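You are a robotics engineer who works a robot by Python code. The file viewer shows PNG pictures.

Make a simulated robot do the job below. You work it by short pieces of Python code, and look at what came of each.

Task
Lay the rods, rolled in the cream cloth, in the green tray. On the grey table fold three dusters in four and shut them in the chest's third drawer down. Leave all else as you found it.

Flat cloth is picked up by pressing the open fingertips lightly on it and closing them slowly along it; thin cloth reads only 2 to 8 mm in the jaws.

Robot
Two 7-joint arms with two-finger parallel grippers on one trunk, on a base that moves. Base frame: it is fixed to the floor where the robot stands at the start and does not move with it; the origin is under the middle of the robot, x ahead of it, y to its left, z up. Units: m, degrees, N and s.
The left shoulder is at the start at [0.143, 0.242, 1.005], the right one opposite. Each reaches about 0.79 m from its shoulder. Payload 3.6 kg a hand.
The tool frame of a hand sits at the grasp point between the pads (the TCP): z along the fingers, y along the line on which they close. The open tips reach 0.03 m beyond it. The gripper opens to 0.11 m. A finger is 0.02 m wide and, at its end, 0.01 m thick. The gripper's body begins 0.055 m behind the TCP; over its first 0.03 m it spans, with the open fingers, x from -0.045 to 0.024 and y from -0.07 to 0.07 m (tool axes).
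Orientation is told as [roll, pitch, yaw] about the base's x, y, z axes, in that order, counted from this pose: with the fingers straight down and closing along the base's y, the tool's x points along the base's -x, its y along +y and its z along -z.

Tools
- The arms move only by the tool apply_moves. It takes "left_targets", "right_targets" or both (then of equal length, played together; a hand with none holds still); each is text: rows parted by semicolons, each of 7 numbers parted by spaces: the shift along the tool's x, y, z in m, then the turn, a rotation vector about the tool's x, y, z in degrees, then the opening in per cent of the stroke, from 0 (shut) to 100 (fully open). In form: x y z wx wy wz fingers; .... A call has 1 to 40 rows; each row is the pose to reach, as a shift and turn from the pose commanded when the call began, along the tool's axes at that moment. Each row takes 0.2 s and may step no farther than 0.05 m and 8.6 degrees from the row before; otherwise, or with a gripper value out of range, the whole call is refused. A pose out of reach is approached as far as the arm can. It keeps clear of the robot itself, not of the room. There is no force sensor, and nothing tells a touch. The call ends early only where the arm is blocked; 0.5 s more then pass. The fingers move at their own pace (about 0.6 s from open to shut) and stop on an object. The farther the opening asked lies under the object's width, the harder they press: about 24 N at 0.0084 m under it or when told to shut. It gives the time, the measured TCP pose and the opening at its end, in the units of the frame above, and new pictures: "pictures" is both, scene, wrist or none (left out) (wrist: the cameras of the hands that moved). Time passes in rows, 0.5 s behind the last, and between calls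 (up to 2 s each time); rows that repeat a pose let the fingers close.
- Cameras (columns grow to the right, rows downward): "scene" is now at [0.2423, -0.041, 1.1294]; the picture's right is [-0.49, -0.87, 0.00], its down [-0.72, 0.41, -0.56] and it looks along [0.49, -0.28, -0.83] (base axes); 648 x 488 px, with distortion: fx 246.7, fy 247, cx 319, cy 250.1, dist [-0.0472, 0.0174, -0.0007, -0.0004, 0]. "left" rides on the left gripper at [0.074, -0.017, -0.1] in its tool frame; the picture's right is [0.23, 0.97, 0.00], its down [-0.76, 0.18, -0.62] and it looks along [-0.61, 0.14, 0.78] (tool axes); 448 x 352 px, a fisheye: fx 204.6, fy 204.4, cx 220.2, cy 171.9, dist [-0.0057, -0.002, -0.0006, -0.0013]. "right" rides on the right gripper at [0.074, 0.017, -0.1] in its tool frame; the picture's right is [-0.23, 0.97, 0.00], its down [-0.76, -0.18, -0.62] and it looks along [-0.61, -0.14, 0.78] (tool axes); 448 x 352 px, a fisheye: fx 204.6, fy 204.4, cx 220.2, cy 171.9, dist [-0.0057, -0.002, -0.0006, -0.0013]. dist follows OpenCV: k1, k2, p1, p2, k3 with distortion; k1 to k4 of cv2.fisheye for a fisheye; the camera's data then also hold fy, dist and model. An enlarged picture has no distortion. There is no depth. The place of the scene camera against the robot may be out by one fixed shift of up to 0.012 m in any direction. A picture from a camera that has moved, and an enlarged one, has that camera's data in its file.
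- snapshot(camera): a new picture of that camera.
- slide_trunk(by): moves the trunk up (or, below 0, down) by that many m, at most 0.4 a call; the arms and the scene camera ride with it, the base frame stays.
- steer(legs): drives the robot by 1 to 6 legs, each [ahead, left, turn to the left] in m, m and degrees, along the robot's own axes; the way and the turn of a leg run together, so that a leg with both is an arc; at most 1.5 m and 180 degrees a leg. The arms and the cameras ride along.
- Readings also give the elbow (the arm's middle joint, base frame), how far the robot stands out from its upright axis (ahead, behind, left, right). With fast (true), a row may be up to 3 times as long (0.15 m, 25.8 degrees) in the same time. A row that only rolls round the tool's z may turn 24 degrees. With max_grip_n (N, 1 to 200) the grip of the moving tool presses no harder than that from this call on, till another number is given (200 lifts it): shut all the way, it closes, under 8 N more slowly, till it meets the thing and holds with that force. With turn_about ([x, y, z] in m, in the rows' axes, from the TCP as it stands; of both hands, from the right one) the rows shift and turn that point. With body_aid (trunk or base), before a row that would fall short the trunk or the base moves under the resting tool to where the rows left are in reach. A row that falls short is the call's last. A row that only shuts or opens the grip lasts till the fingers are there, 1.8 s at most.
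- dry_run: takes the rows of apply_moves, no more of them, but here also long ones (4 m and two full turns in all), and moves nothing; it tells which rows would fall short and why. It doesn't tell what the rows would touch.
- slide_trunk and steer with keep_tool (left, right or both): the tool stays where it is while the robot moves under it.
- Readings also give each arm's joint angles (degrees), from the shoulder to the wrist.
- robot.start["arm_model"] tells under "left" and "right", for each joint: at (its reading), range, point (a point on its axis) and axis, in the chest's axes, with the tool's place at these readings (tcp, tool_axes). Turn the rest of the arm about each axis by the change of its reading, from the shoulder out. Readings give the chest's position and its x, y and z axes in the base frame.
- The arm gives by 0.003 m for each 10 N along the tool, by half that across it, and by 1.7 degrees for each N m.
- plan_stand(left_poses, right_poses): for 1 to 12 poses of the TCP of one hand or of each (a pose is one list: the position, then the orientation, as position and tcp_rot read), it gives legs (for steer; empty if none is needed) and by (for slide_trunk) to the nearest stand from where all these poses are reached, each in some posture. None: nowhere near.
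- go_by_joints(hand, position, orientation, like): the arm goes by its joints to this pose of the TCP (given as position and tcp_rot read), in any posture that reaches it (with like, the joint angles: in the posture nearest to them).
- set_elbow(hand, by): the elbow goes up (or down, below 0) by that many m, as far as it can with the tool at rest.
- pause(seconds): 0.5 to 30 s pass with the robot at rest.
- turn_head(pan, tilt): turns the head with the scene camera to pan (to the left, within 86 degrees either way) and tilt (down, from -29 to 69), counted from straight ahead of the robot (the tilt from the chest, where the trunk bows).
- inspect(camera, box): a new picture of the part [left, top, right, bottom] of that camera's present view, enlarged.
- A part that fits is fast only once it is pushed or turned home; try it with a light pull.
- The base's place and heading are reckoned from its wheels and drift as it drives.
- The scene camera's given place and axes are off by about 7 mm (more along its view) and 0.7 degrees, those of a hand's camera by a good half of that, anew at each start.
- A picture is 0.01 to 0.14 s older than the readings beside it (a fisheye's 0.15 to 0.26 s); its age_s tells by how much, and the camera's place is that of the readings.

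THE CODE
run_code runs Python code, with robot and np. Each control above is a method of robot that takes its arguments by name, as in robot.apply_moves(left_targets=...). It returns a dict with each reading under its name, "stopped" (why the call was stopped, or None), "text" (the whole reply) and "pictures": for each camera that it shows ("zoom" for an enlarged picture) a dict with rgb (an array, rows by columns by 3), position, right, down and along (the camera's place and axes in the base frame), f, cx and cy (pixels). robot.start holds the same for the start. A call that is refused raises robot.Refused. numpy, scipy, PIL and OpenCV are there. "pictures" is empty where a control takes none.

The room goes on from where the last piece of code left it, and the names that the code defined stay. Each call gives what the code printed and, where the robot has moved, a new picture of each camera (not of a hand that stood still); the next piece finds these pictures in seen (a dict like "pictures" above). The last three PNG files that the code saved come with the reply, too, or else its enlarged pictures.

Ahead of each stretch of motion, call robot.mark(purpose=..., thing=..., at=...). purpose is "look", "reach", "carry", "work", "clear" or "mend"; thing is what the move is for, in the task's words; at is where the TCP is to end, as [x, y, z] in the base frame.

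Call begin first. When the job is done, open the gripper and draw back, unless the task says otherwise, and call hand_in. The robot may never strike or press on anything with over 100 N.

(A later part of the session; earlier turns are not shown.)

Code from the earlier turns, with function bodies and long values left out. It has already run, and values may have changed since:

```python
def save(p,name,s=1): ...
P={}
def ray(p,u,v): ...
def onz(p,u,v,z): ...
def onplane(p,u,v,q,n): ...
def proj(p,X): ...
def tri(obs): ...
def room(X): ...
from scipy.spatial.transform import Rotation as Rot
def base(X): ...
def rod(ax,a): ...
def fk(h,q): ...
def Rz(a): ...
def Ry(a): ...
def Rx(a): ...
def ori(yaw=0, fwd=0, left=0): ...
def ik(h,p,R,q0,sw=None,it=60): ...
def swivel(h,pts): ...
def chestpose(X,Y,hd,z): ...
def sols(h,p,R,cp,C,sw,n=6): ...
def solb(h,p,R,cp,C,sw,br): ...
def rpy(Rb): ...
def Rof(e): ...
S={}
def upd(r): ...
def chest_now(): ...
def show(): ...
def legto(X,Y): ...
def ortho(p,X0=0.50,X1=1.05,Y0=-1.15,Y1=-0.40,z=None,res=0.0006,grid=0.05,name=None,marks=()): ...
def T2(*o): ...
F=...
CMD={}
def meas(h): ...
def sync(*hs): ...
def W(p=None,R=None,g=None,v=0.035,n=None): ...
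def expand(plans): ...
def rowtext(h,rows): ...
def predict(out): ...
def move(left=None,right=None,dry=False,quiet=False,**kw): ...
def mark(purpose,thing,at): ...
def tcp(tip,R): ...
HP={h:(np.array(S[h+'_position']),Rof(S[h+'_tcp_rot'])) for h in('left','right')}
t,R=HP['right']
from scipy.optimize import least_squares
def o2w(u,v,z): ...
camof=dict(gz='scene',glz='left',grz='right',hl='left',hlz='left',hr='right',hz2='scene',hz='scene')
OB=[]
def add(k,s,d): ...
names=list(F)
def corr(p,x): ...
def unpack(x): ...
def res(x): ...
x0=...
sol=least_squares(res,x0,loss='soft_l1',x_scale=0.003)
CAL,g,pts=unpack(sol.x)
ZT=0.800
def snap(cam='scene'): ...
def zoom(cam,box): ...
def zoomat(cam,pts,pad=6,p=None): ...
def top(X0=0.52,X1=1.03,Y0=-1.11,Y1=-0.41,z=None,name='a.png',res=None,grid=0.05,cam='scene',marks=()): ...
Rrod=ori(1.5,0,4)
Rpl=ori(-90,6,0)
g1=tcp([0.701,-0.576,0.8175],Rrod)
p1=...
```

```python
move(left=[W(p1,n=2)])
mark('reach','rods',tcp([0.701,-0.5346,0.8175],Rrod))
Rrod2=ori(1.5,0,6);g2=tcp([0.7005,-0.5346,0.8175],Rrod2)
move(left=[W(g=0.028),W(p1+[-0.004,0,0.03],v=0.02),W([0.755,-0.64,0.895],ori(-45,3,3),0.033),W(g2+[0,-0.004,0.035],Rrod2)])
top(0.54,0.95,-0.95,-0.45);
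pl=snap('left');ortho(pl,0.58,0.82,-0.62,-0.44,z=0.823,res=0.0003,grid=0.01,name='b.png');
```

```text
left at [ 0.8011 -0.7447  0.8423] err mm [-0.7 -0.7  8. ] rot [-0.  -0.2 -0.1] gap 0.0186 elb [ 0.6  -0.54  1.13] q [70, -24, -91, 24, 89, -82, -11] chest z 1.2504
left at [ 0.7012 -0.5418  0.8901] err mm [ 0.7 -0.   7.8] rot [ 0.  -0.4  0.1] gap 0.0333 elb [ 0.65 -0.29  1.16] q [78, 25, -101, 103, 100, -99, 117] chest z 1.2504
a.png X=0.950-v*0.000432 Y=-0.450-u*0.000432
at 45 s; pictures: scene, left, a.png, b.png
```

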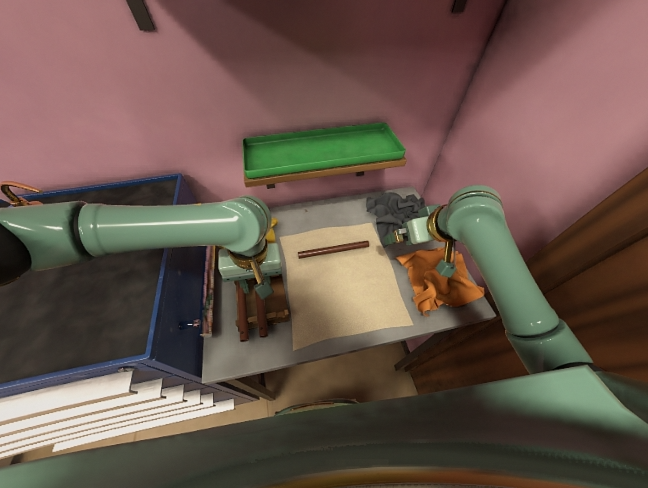

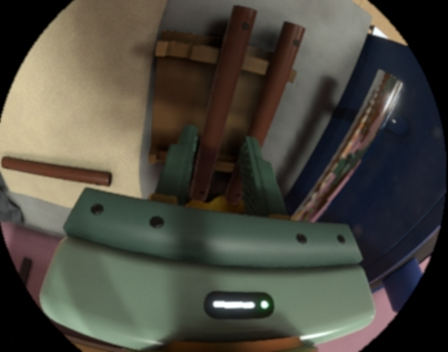

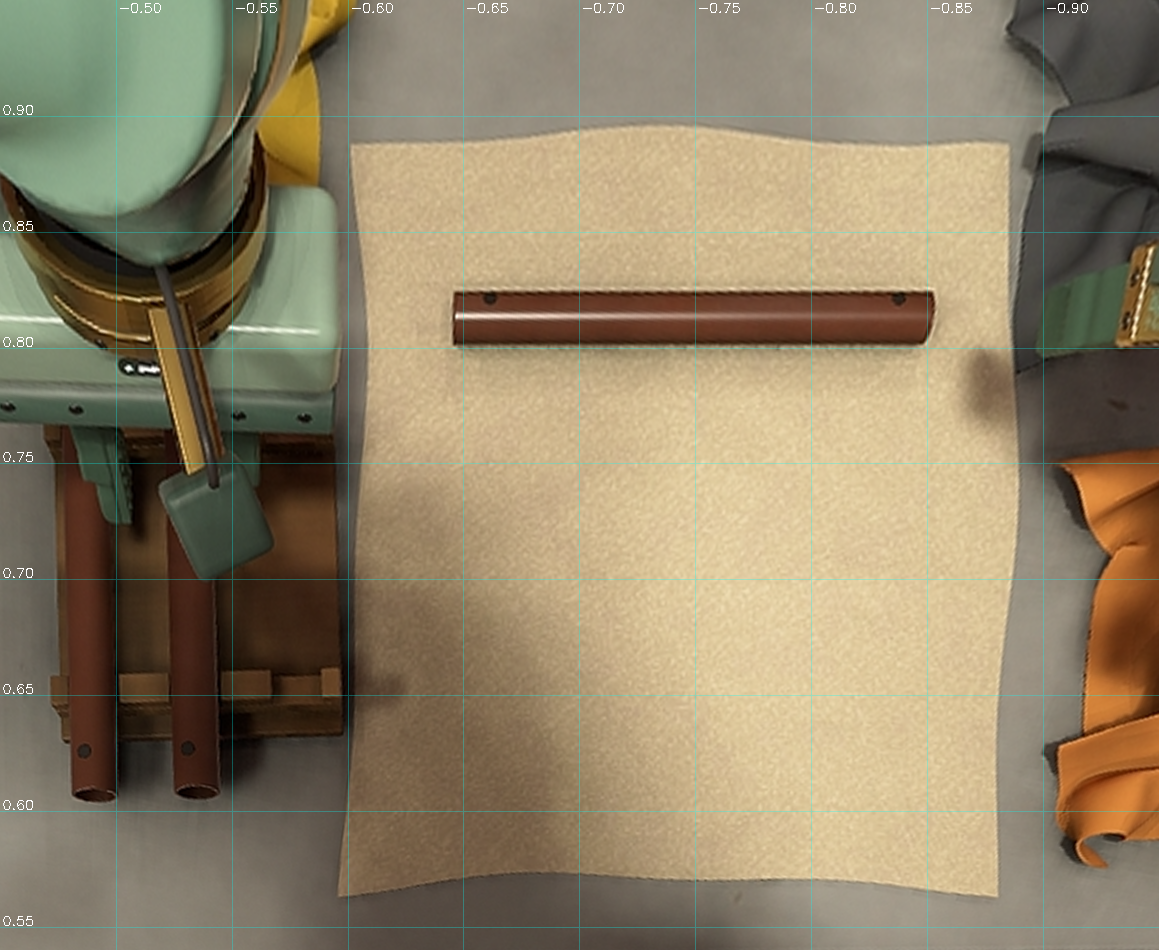

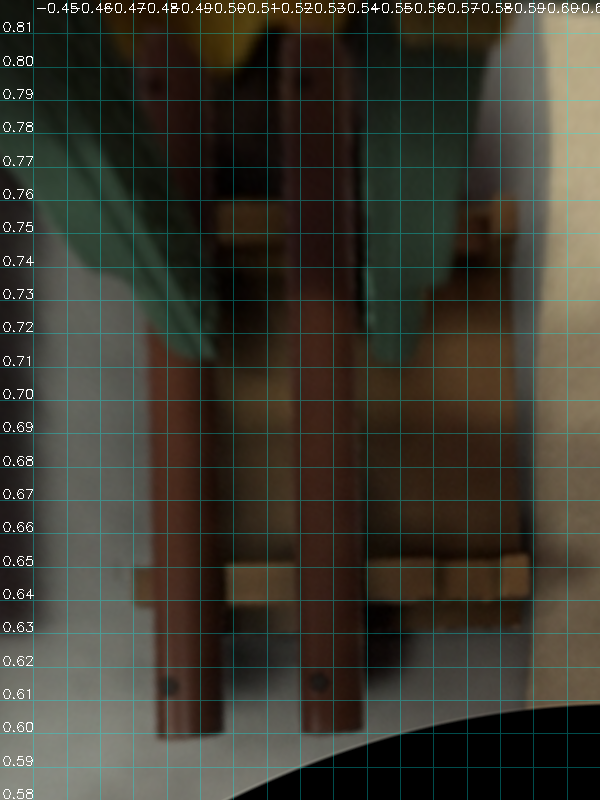

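```python
print([k for k in S])
sync('left')
known=set(robot.start)
def move(left=None,right=None,dry=False,quiet=False,check=True,**kw):
    plans={h:w for h,w in(('left',left),('right',right)) if w}
    out=expand(plans);N=len(next(iter(out.values())))
    if dry or check:
        t=robot.dry_run(**{h+'_targets':rowtext(h,out[h] if N<=40 else out[h][1::2]) for h in out})['text']
        if dry: predict(out);print(' ',t);return
        if 'every row is in reach' not in t: predict(out);print(t);raise RuntimeError('not in reach; nothing moved')
    for a in range(0,N,40):
        r=upd(robot.apply_moves(**{h+'_targets':rowtext(h,out[h][a:a+40]) for h in out},**kw))
        for h in out: CMD[h]=list(out[h][a:a+40][-1])
        err={h:(meas(h)[0]-CMD[h][0]) for h in out}
        extra=[l for l in r['text'].split('\n') if l.split(':')[0] not in known]
        if extra: print('EXTRA',extra)
        if r['stopped'] or max(np.linalg.norm(e) for e in err.values())>0.012 or any('short' in l for l in extra):
            print('STOP',r['text']);sync(*out);show();raise RuntimeError('stopped')
    if not quiet:
        for h in out:
            print(h,'at',meas(h)[0],'err mm',(err[h]*1000).round(1),'rot',np.degrees(Rot.from_matrix(meas(h)[1]@CMD[h][1].T).as_rotvec()).round(1),'gap',S[h+'_finger_gap'],'elb',room(S[h+'_elbow']).round(2),'q',np.round(S[h+'_joint angles']).astype(int).tolist(),'chest z',S['chest position'][2])
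    return r
move(left=[W(g2+[0,-0.001,0.02],v=0.025),W(g2,v=0.01),W(g=0.0)])
assert 0.013<S['left_finger_gap']<0.022
p2=tcp([0.772,-0.745,0.8055],Rpl)
mark('carry','rods',p2)
move(left=[W(g2+[0,-0.004,0.045],v=0.025),W(p2+[-0.005,0,0.05],Rpl),W(p2+[0,0,0.012],v=0.02),W(p2,n=2)])
top(0.70,0.92,-0.92,-0.58);
```

```text
['stopped', 'time', 'left_position', 'left_tcp_rot', 'left_finger_gap', 'left_joint angles', 'left_elbow', 'right_position', 'right_tcp_rot', 'right_finger_gap', 'right_joint angles', 'right_elbow', 'trunk travel left (down, up)', 'robot x, y, heading', 'stands out', 'chest position', 'chest axes', 'head pan, tilt', "left joints allow a turn about the tool's z of", 'left hand out of reach, approached as far as the arm can']
EXTRA ["left joints allow a turn about the tool's z of: [280.0, -60.0]"]
left at [ 0.6984 -0.5368  0.8466] err mm [-2.1  0.9 -0.7] rot [ 0.1  0.  -0.1] gap 0.0184 elb [ 0.64 -0.29  1.13] q [73, 24, -102, 98, 93, -95, 114] chest z 1.2504
EXTRA ["left joints allow a turn about the tool's z of: [170.0, -170.0]"]
left at [ 0.7656 -0.7444  0.8353] err mm [-3.3  0.6 -0. ] rot [ 0.1 -0.  -0.1] gap 0.0184 elb [ 0.61 -0.5   1.11] q [67, -16, -92, 44, 86, -87, 4] chest z 1.2504
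a.png X=0.920-v*0.000272 Y=-0.580-u*0.000272
at 51 s; pictures: scene, left, a.png
```

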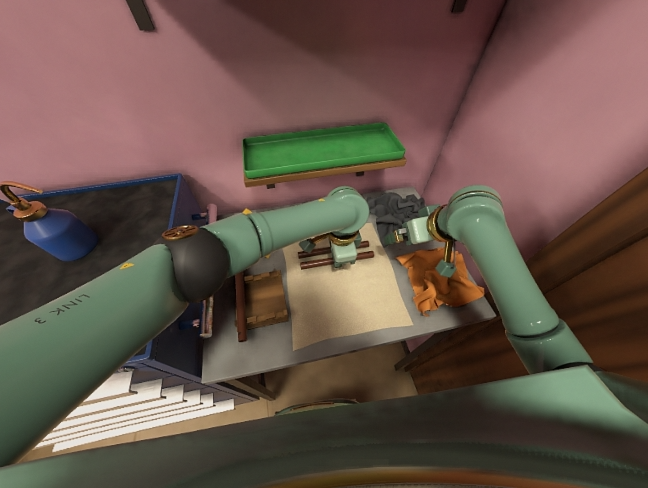

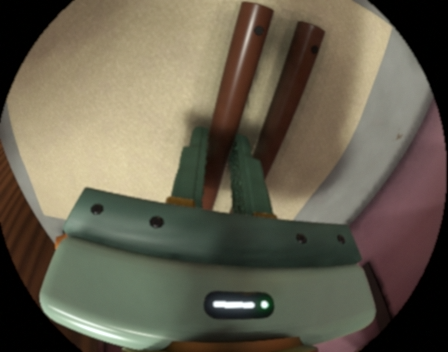

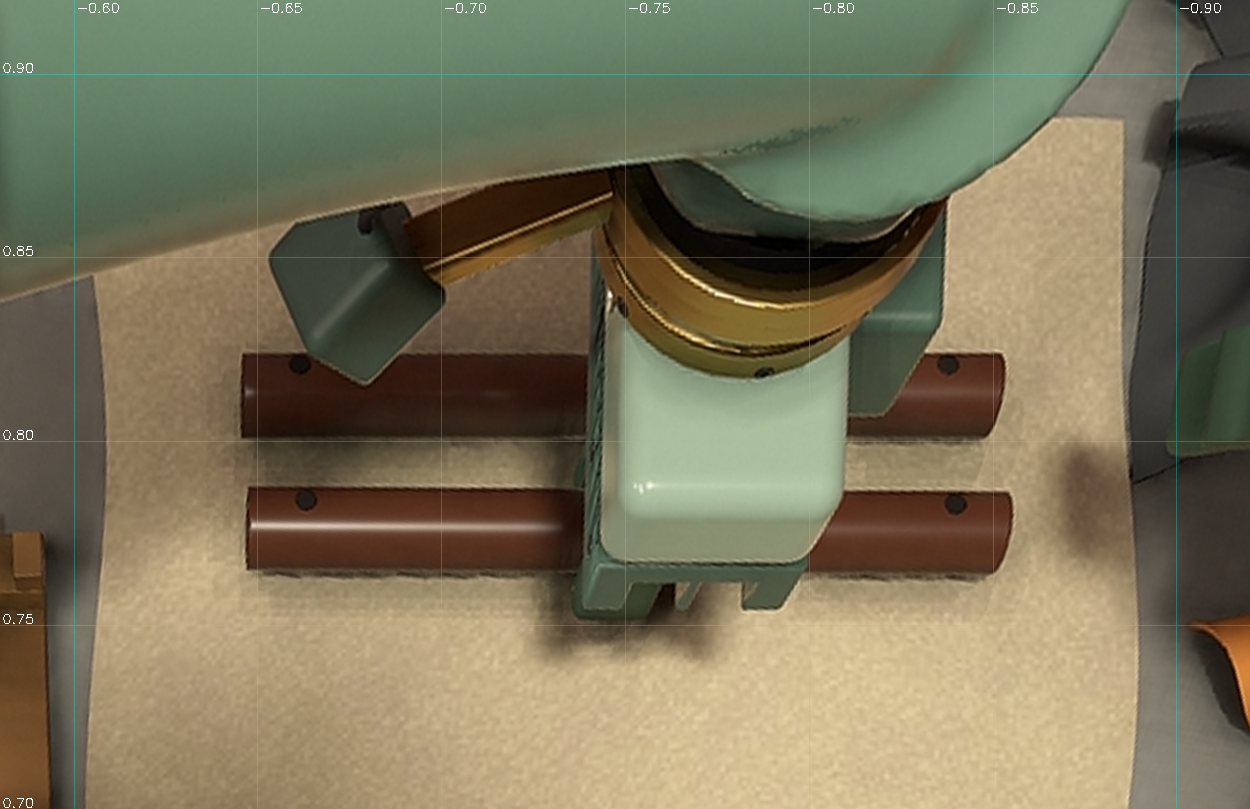

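```python
known|={"left joints allow a turn about the tool's z of","right joints allow a turn about the tool's z of"}
def resync(h,k=0.6):
    p,R=meas(h);CMD[h][0]=CMD[h][0]+k*(p-CMD[h][0])
    CMD[h][1]=Rot.from_rotvec(k*Rot.from_matrix(R@CMD[h][1].T).as_rotvec()).as_matrix()@CMD[h][1]
CMD['left'][0]=CMD['left'][0]+[-0.0025,0.0007,0];p2=CMD['left'][0].copy()
Rrod3=ori(1.5,0,15);g3=tcp([0.70,-0.4923+0.0015,0.8178],Rrod3)
mark('reach','rods',g3)
move(left=[W(g=0.026),W(p2+[-0.003,0,0.03],v=0.02),W([0.74,-0.63,0.895],ori(-45,3,7),0.033),W(g3-0.04*Rrod3[:,2],Rrod3),W(g3-0.015*Rrod3[:,2]),W(g3,v=0.01),W(g=0.0)])
assert 0.013<S['left_finger_gap']<0.022
p3=tcp([0.735,-0.745,0.8055],Rpl)
mark('carry','rods',p3)
move(left=[W(g3-0.045*Rrod3[:,2],v=0.025),W(p3+[-0.005,0,0.05],Rpl),W(p3+[0,0,0.012],v=0.02),W(p3,n=2)])
top(0.68,0.92,-0.92,-0.58);
```

```text
left at [ 0.6998 -0.4988  0.8482] err mm [-0.2 -0.2  1.4] rot [-0.2  0.2 -0.2] gap 0.0183 elb [ 0.64 -0.29  1.14] q [76, 25, -106, 98, 98, -102, 117] chest z 1.2483
left at [ 0.7305 -0.7455  0.8372] err mm [-1.3 -0.5  1.9] rot [-0.1  0.2 -0. ] gap 0.0183 elb [ 0.62 -0.49  1.1 ] q [66, -12, -93, 56, 85, -91, 14] chest z 1.2491
a.png X=0.920-v*0.000272 Y=-0.580-u*0.000272
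at 60 s; pictures: scene, left, a.png
```

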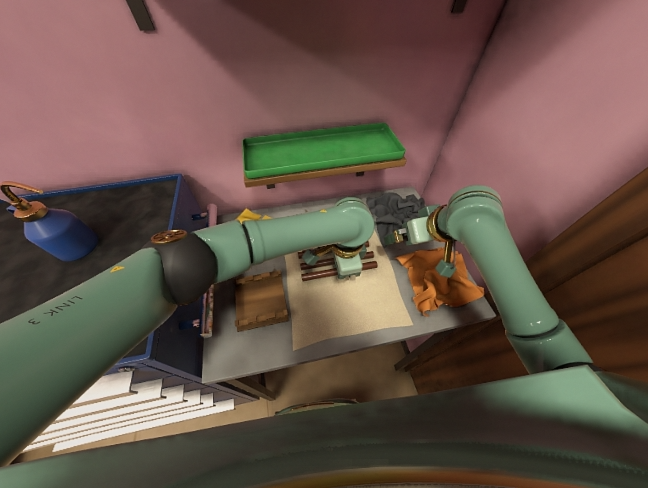

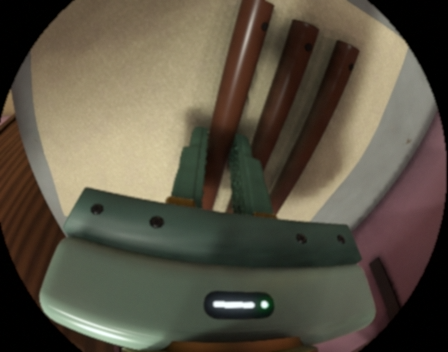

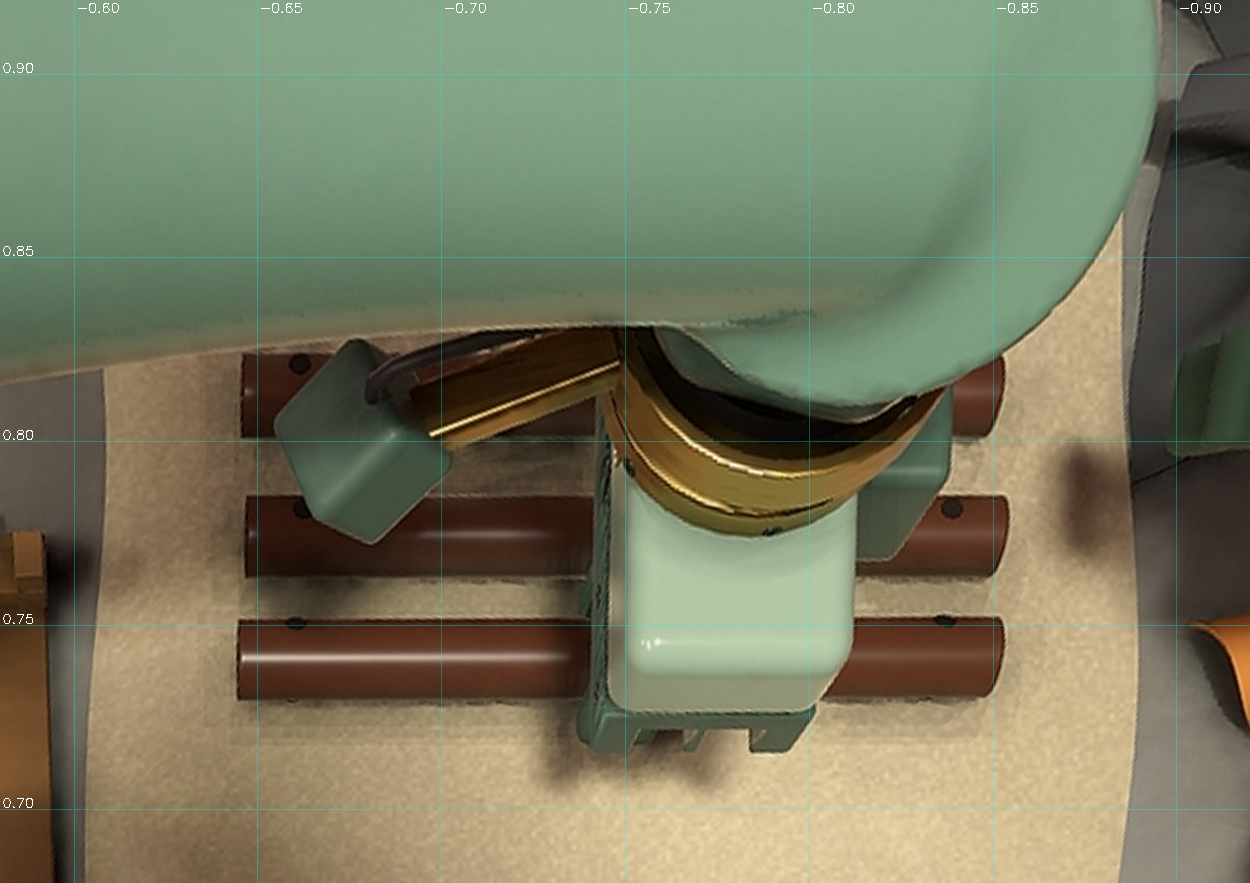

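```python
resync('left');p3=CMD['left'][0].copy()
Rg=ori(-90,3,0);gg=tcp([0.771,-0.745,0.807],Rg)
mark('work','rods',gg)
move(left=[W(p3+[0,0,-0.001],g=0.025),W(p3+[-0.002,0,0.024],v=0.024),W(gg+[0,0,0.024],Rg,0.108,n=3),W(gg,n=2),W(g=0.092,n=1),W(g=0.057,n=7),W(n=1)])
top(0.68,0.92,-0.92,-0.58);
```

```text
left at [ 0.7695 -0.7453  0.8359] err mm [ 0.1 -0.3 -1.1] rot [ 0.2 -0.1  0.1] gap 0.0573 elb [ 0.61 -0.52  1.11] q [67, -18, -88, 38, 87, -88, -1] chest z 1.2491
a.png X=0.920-v*0.000272 Y=-0.580-u*0.000272
at 65 s; pictures: scene, left, a.png
```

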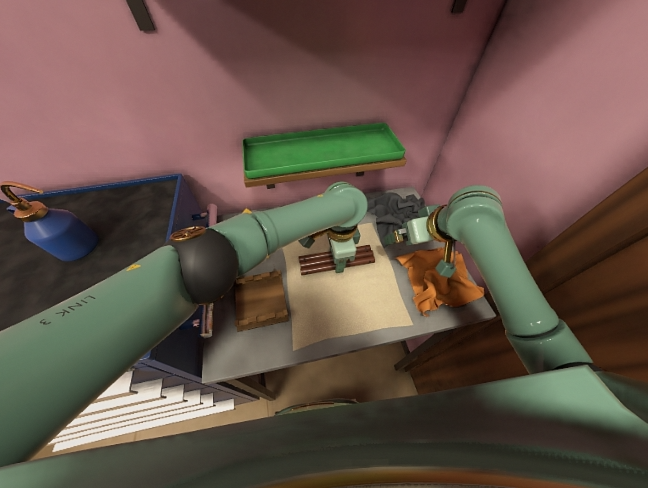

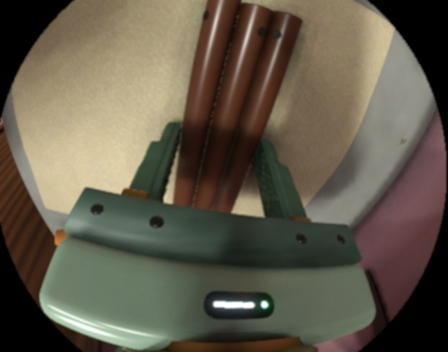

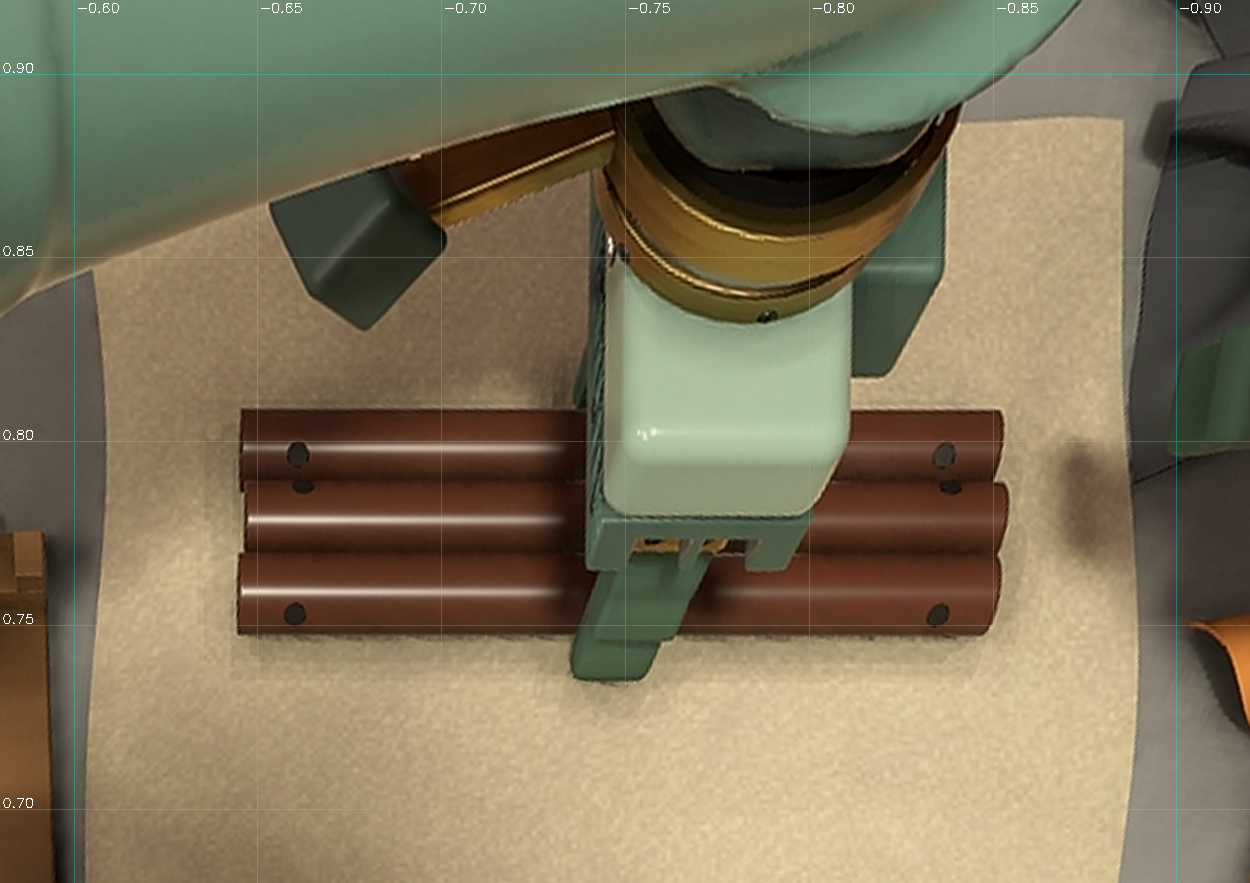

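```python
# does a least-change IK explain the elbow swing seen in the trunk slide?
q=np.array([13,31,-13,117,59,-106,54.]);cp,C=chestpose(0.2967,-0.6154,-3.2,1.34);t,Rt,_,_=fk('right',q);t=C@t+cp;Rt=C@Rt
for s in np.linspace(0,1,11):
    cp,C=chestpose(0.2967,-0.6154,-3.2,1.34-0.095*s);q,ok=ik('right',C.T@(t-[0,0,0.095*s]-cp),C.T@Rt,q)
print(q.round(),swivel('right',fk('right',q)[2]))
def low(xy,R,z):
    # TCP such that the tips' centre is over xy and their lowest corner at z
    dz=0.0095*abs(R[2,0]);return tcp([xy[0],xy[1],z+dz],R)
Rp=ori(0,20)
aL=low([0.882,-0.635],Rp,0.7985);aR=low([0.882,-0.853],Rp,0.7985)
gg=CMD['left'][0].copy()
L=[W(g=0.066),W(gg+[0,0,0.035]),W([0.80,-0.68,0.885],ori(-45,10),0.05),W(aL+[-0.012,0,0.035],Rp,0.04),W(aL+[0,0,0.008],v=0.02)]
Rr=[None,None,W([0.77,-0.895,0.905],ori(0,25),0.06),W(aR+[-0.012,0,0.035],Rp,0.04),W(aR+[0,0,0.008],v=0.02)]
move(left=L,right=Rr,dry=True)
```

```text
[  12.   32.  -11.  124.   59. -108.   56.] 35.997214709664576
 pred left 16 rows bad [] elbow [ 0.61 -0.52  1.1 ] [ 0.64 -0.4   1.12] q [67.0, -18.0, -88.0, 37.0, 69.0, -95.0, -2.0] [72.0, 4.0, -86.0, 65.0, 91.0, -77.0, 91.0]
 pred right 16 rows bad [] elbow [ 0.38 -1.    0.97] [ 0.52 -0.92  1.01] q [12.0, 11.0, -24.0, 69.0, 45.0, -114.0, 43.0] [40.0, 26.0, -8.0, 119.0, 57.0, -93.0, 54.0]
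  every row is in reach
at 65 s; pictures: scene
```

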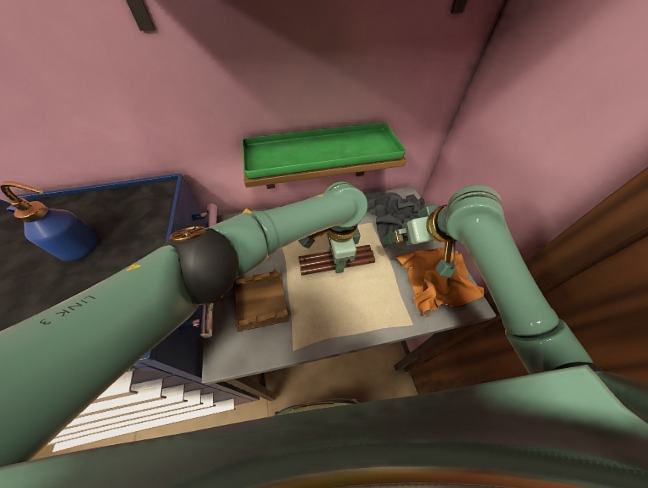

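```python
Rp=ori(0,25)
aL=low([0.883,-0.635],Rp,0.7985);aR=low([0.883,-0.853],Rp,0.7985)
sync('right')
L=[W(g=0.066),W(gg+[0,0,0.035]),W([0.80,-0.68,0.885],ori(-45,12),0.05),W(aL+[-0.012,0,0.035],Rp,0.04),W(aL+[0,0,0.010],v=0.02)]
Rr=[None,None,W([0.77,-0.895,0.905],ori(0,27),0.06),W(aR+[-0.012,0,0.035],Rp,0.04),W(aR+[0,0,0.010],v=0.02)]
mark('reach','cream cloth',aL)
move(left=L,right=Rr);show()
top(0.68,0.95,-0.95,-0.55);save(snap('left'),'b.png',2);save(snap('right'),'c.png',2)
```

```text
left at [ 0.8718 -0.6364  0.8373] err mm [ 1.5 -1.4 -2.4] rot [ 0.  -0.1  0.1] gap 0.0405 elb [ 0.64 -0.41  1.1 ] q [66, 2, -88, 57, 62, -76, 91] chest z 1.2497
right at [ 0.871  -0.8495  0.8395] err mm [ 0.6  3.5 -0.2] rot [-0.1  0.  -0. ] gap 0.0401 elb [ 0.51 -0.92  1.  ] q [36, 12, -24, 74, 41, -89, 43] chest z 1.2497
t 69.0 stop None base [ 0.2966 -0.6152] -3.2 chest [ 0.328  -0.6153  1.2497] out [0.614, 0.309, 0.3, 0.362]
  left [ 0.8718 -0.6364  0.8373] z [ 0.42  0.   -0.91] y [-0.  1.  0.] gap 0.0405 elb [ 0.636 -0.409  1.096] q [66.0, 2.0, -88.0, 57.0, 62.0, -76.0, 91.0] sw 78
  right [ 0.871  -0.8495  0.8395] z [ 0.42 -0.   -0.91] y [ 0.  1. -0.] gap 0.0401 elb [ 0.509 -0.918  0.995] q [36.0, 12.0, -24.0, 74.0, 41.0, -89.0, 43.0] sw 25
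a.png X=0.950-v*0.000320 Y=-0.550-u*0.000320
at 69 s; pictures: scene, right, left, a.png, b.png, c.png
```

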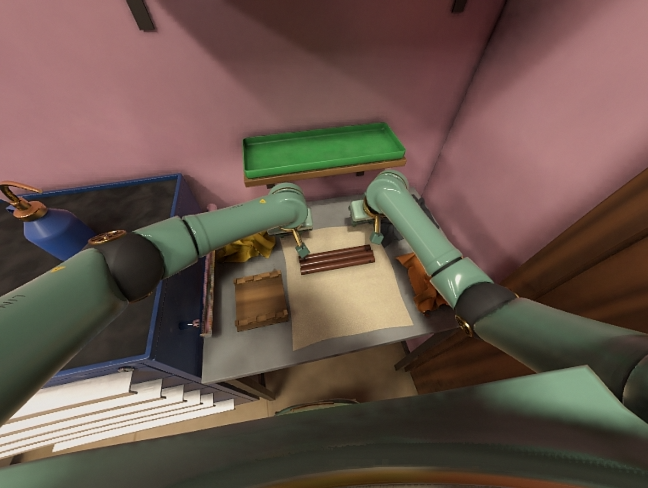

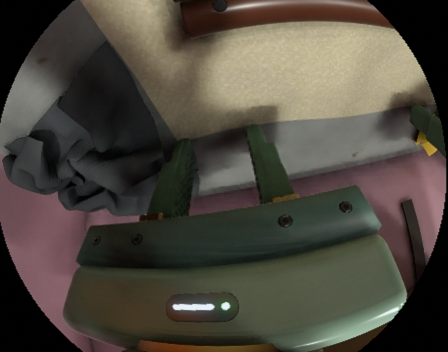

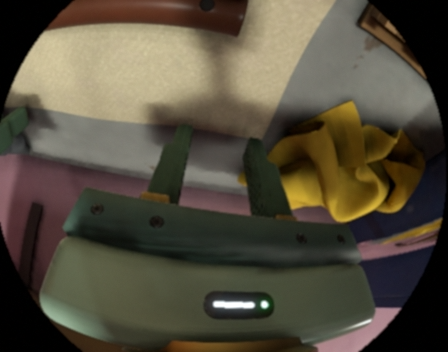

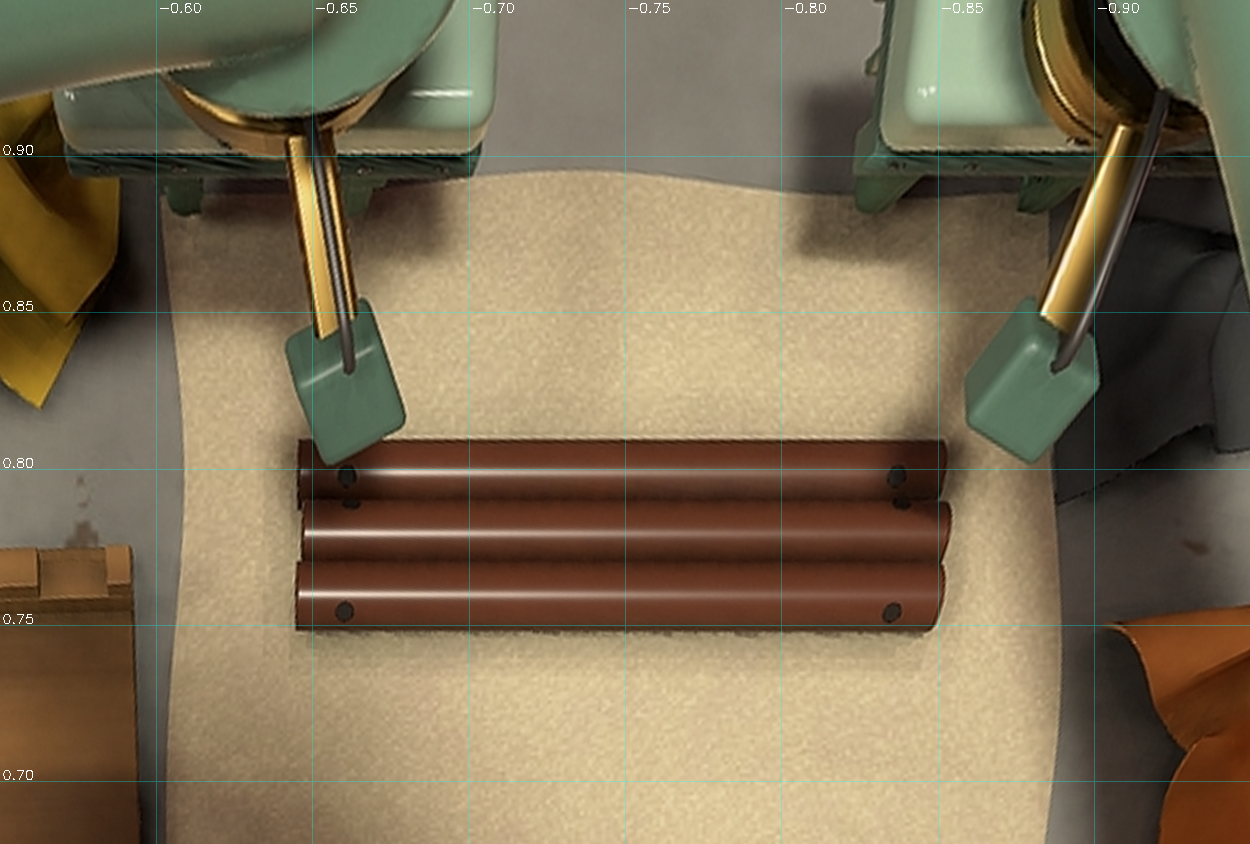

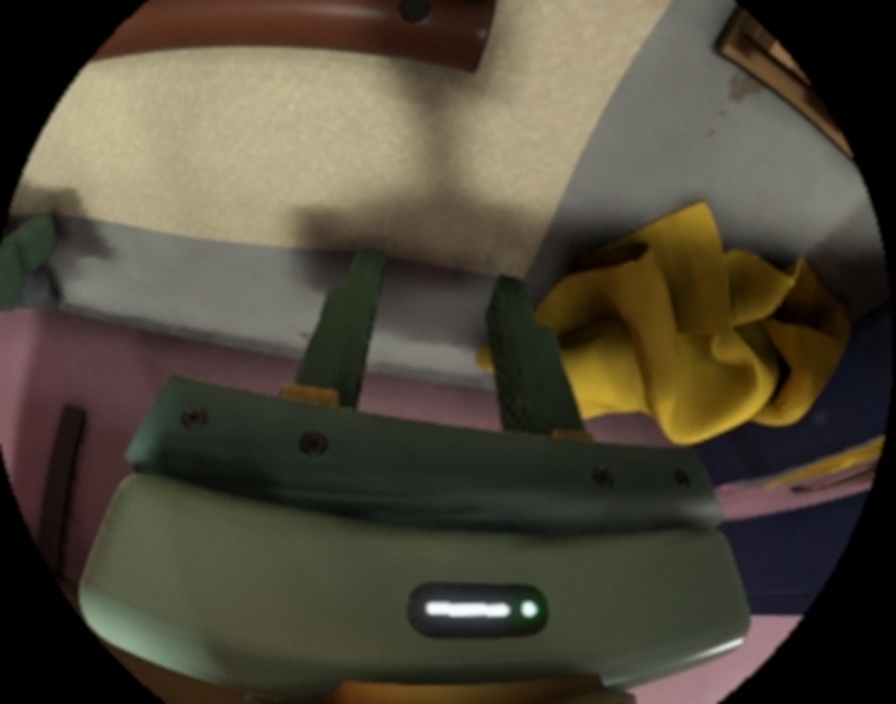

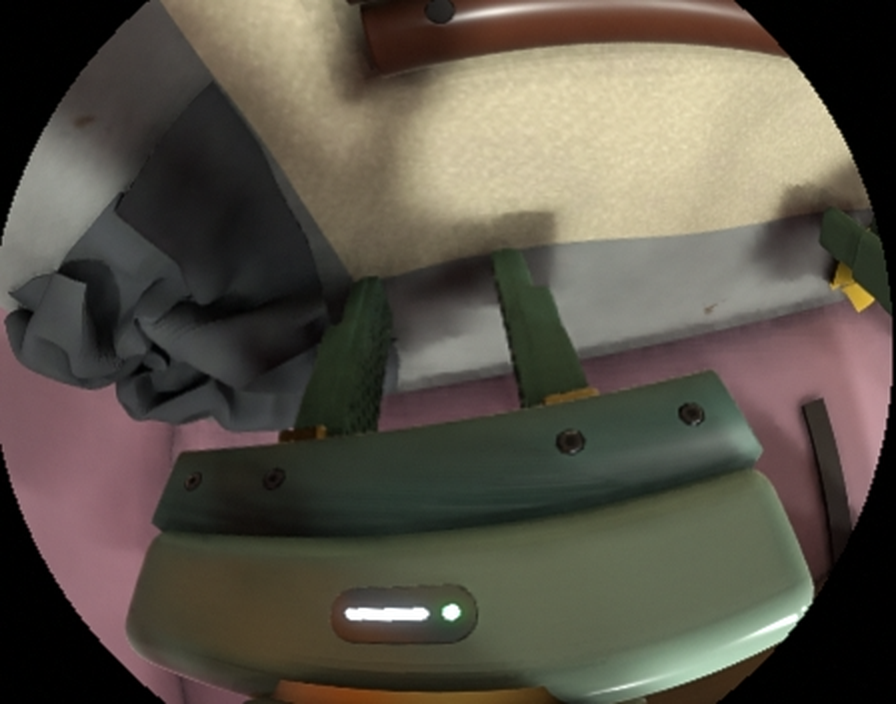

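```python
resync('left');resync('right')
aL=low([0.880,-0.635],Rp,0.7985);aR=low([0.880,-0.851],Rp,0.7985)
move(left=[W(aL,Rp,n=2)],right=[W(aR,Rp,n=2)])
bL=aL+[0,-0.017,0];bR=aR+[0,0.017,0]
mark('work','cream cloth',bL+[-0.01,0,0.03])
move(left=[W(bL,g=0.004,n=7),W(g=0.0,n=1),W(n=1)],right=[W(bR,g=0.004,n=7),W(g=0.0,n=1),W(n=1)])
move(left=[W(bL+[-0.010,0,0.03],v=0.015)],right=[W(bR+[-0.010,0,0.03],v=0.015)])
top(0.68,0.95,-0.95,-0.55);save(snap('left'),'b.png',2);save(snap('right'),'c.png',2)
```

```text
left at [ 0.8668 -0.6355  0.8331] err mm [-0.5 -0.5  3.4] rot [-0.  -0.2 -0.1] gap 0.0405 elb [ 0.63 -0.41  1.09] q [66, 2, -89, 58, 61, -76, 92] chest z 1.2498
right at [ 0.8684 -0.85    0.8329] err mm [1.1 1.  3.2] rot [-0.  -0.2 -0.1] gap 0.0401 elb [ 0.51 -0.92  0.99] q [35, 12, -24, 74, 40, -87, 42] chest z 1.2498
left at [ 0.8655 -0.6524  0.8329] err mm [-1.8 -0.4  3.2] rot [ 0.2 -0.3 -0. ] gap 0.0021 elb [ 0.63 -0.42  1.09] q [66, -1, -88, 54, 61, -75, 91] chest z 1.2496
right at [ 0.8663 -0.8332  0.8319] err mm [-1.1  0.8  2.2] rot [-0.  -0.3  0. ] gap 0.0077 elb [ 0.51 -0.91  0.99] q [35, 10, -25, 74, 39, -88, 44] chest z 1.2496
left at [ 0.8566 -0.6506  0.8606] err mm [-0.8  1.4  0.9] rot [ 0.1 -0.1  0. ] gap 0.0021 elb [ 0.63 -0.41  1.1 ] q [67, 3, -87, 64, 63, -83, 96] chest z 1.2492
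right at [ 0.8568 -0.8347  0.8606] err mm [-0.5 -0.7  0.9] rot [ 0.2 -0.  -0. ] gap 0.0077 elb [ 0.5  -0.91  0.99] q [34, 10, -23, 82, 42, -96, 47] chest z 1.2492
a.png X=0.950-v*0.000320 Y=-0.550-u*0.000320
at 73 s; pictures: scene, right, left, a.png, b.png, c.png
```

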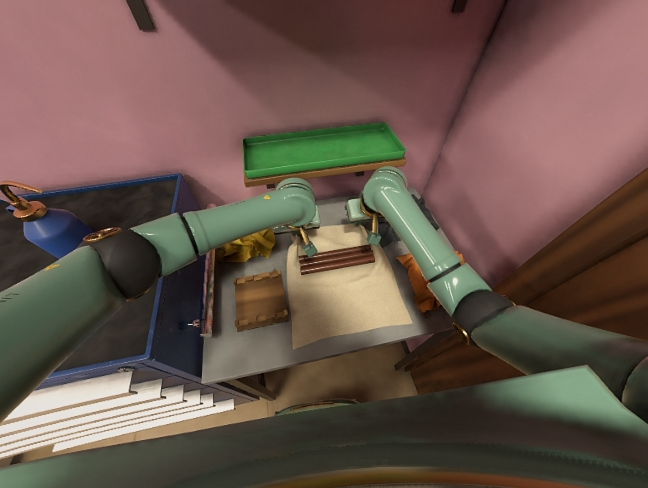

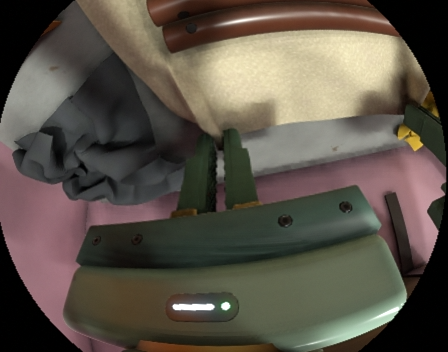

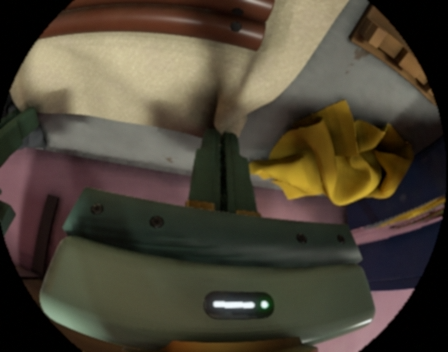

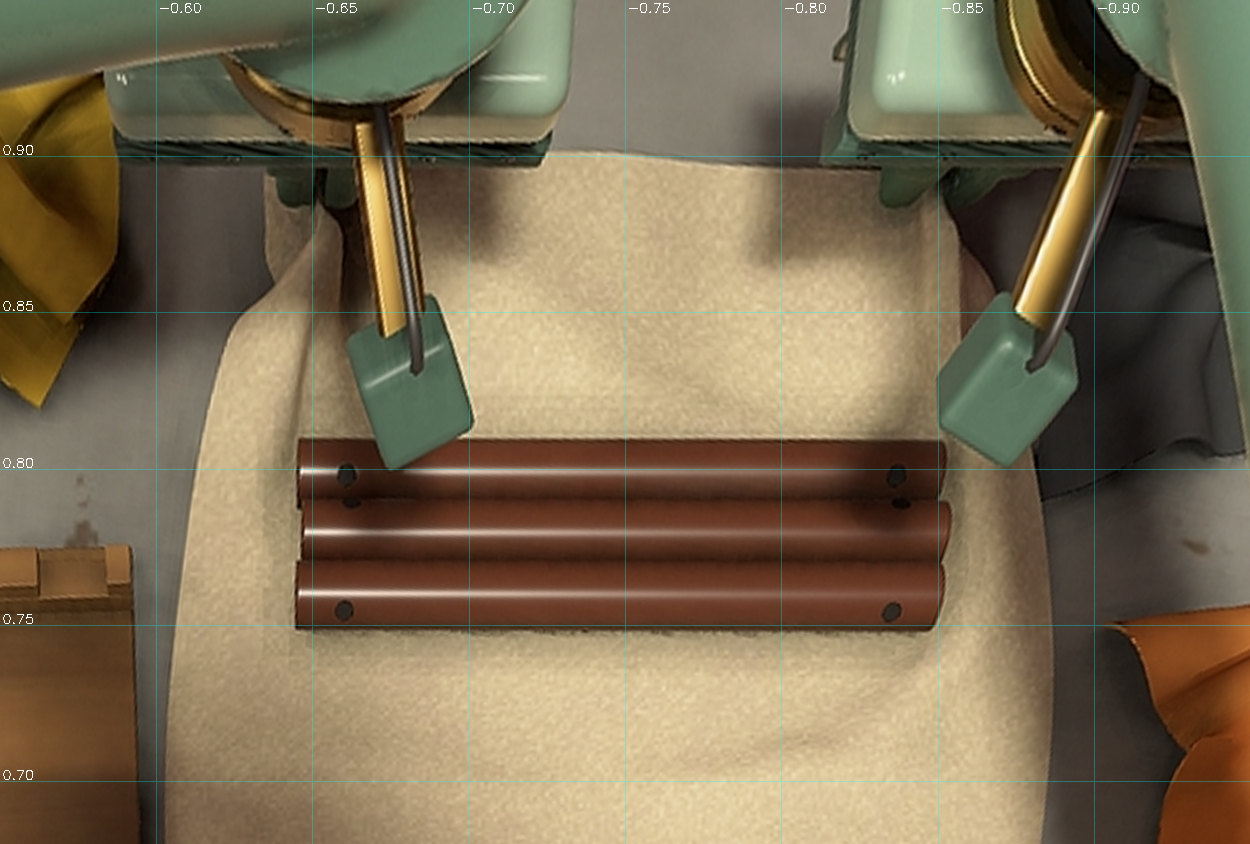

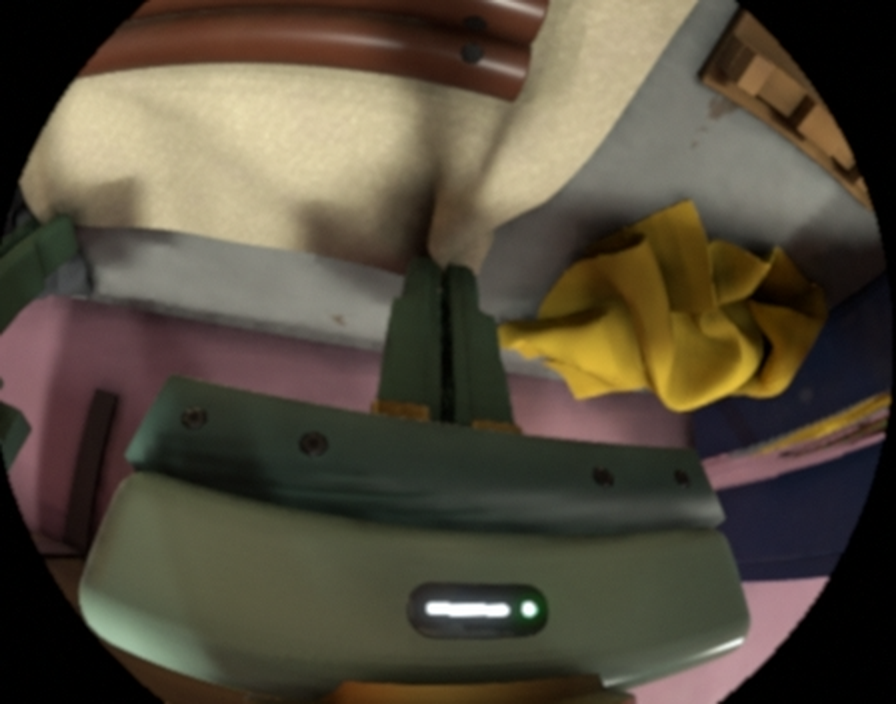

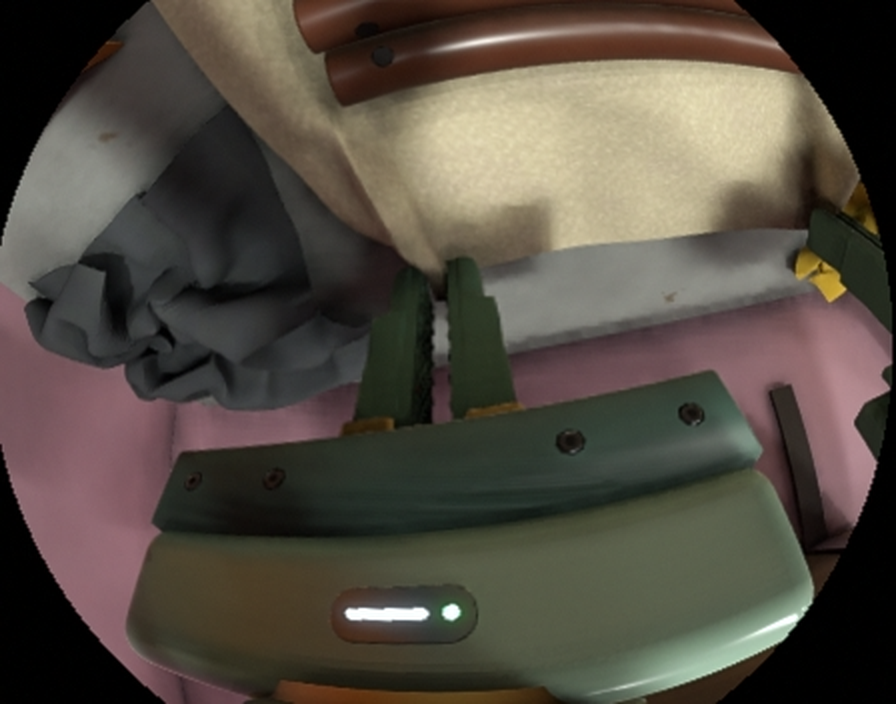

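```python
def at(pt,R):
    # TCP for the pinch point (tips' near lower edge) at pt
    return np.array(pt,float)-0.03*R[:,2]-0.006*R[:,0]
L=[];Rr=[]
for ph in (45,65,85,105,125,145,162,174):
    a=np.radians(ph);c=np.array([0.790,0.811])+0.011*np.array([np.sin(a),-np.cos(a)]);l=0.080-0.011*a
    x,z=c+l*np.array([np.cos(a),np.sin(a)]);R=ori(0,25+20*(ph-45)/129)
    L.append(W(at([x,-0.651,z],R),R,v=0.025));Rr.append(W(at([x,-0.835,z],R),R,v=0.025));print(round(x,3),round(z,3))
mark('work','cream cloth',L[-1]['p'])
move(left=L,right=Rr)
top(0.66,0.92,-0.95,-0.55);save(snap('left'),'b.png',2);save(snap('right'),'c.png',2)
```

```text
0.848 0.854
0.829 0.868
0.807 0.873
0.785 0.872
0.767 0.863
0.754 0.85
0.747 0.837
0.745 0.827
left at [ 0.7257 -0.6517  0.8531] err mm [-2.1 -0.7  0.8] rot [-0.1  0.3 -0.4] gap 0.0021 elb [ 0.61 -0.37  1.06] q [59, 9, -102, 97, 42, -107, 138] chest z 1.2496
right at [ 0.729  -0.8383  0.8513] err mm [ 1.2 -3.3 -1. ] rot [ 0.2 -0.2 -0.1] gap 0.0077 elb [ 0.33 -0.97  0.95] q [2, 22, -25, 116, 17, -73, 52] chest z 1.2496
a.png X=0.920-v*0.000320 Y=-0.550-u*0.000320
at 76 s; pictures: scene, right, left, a.png, b.png, c.png
```

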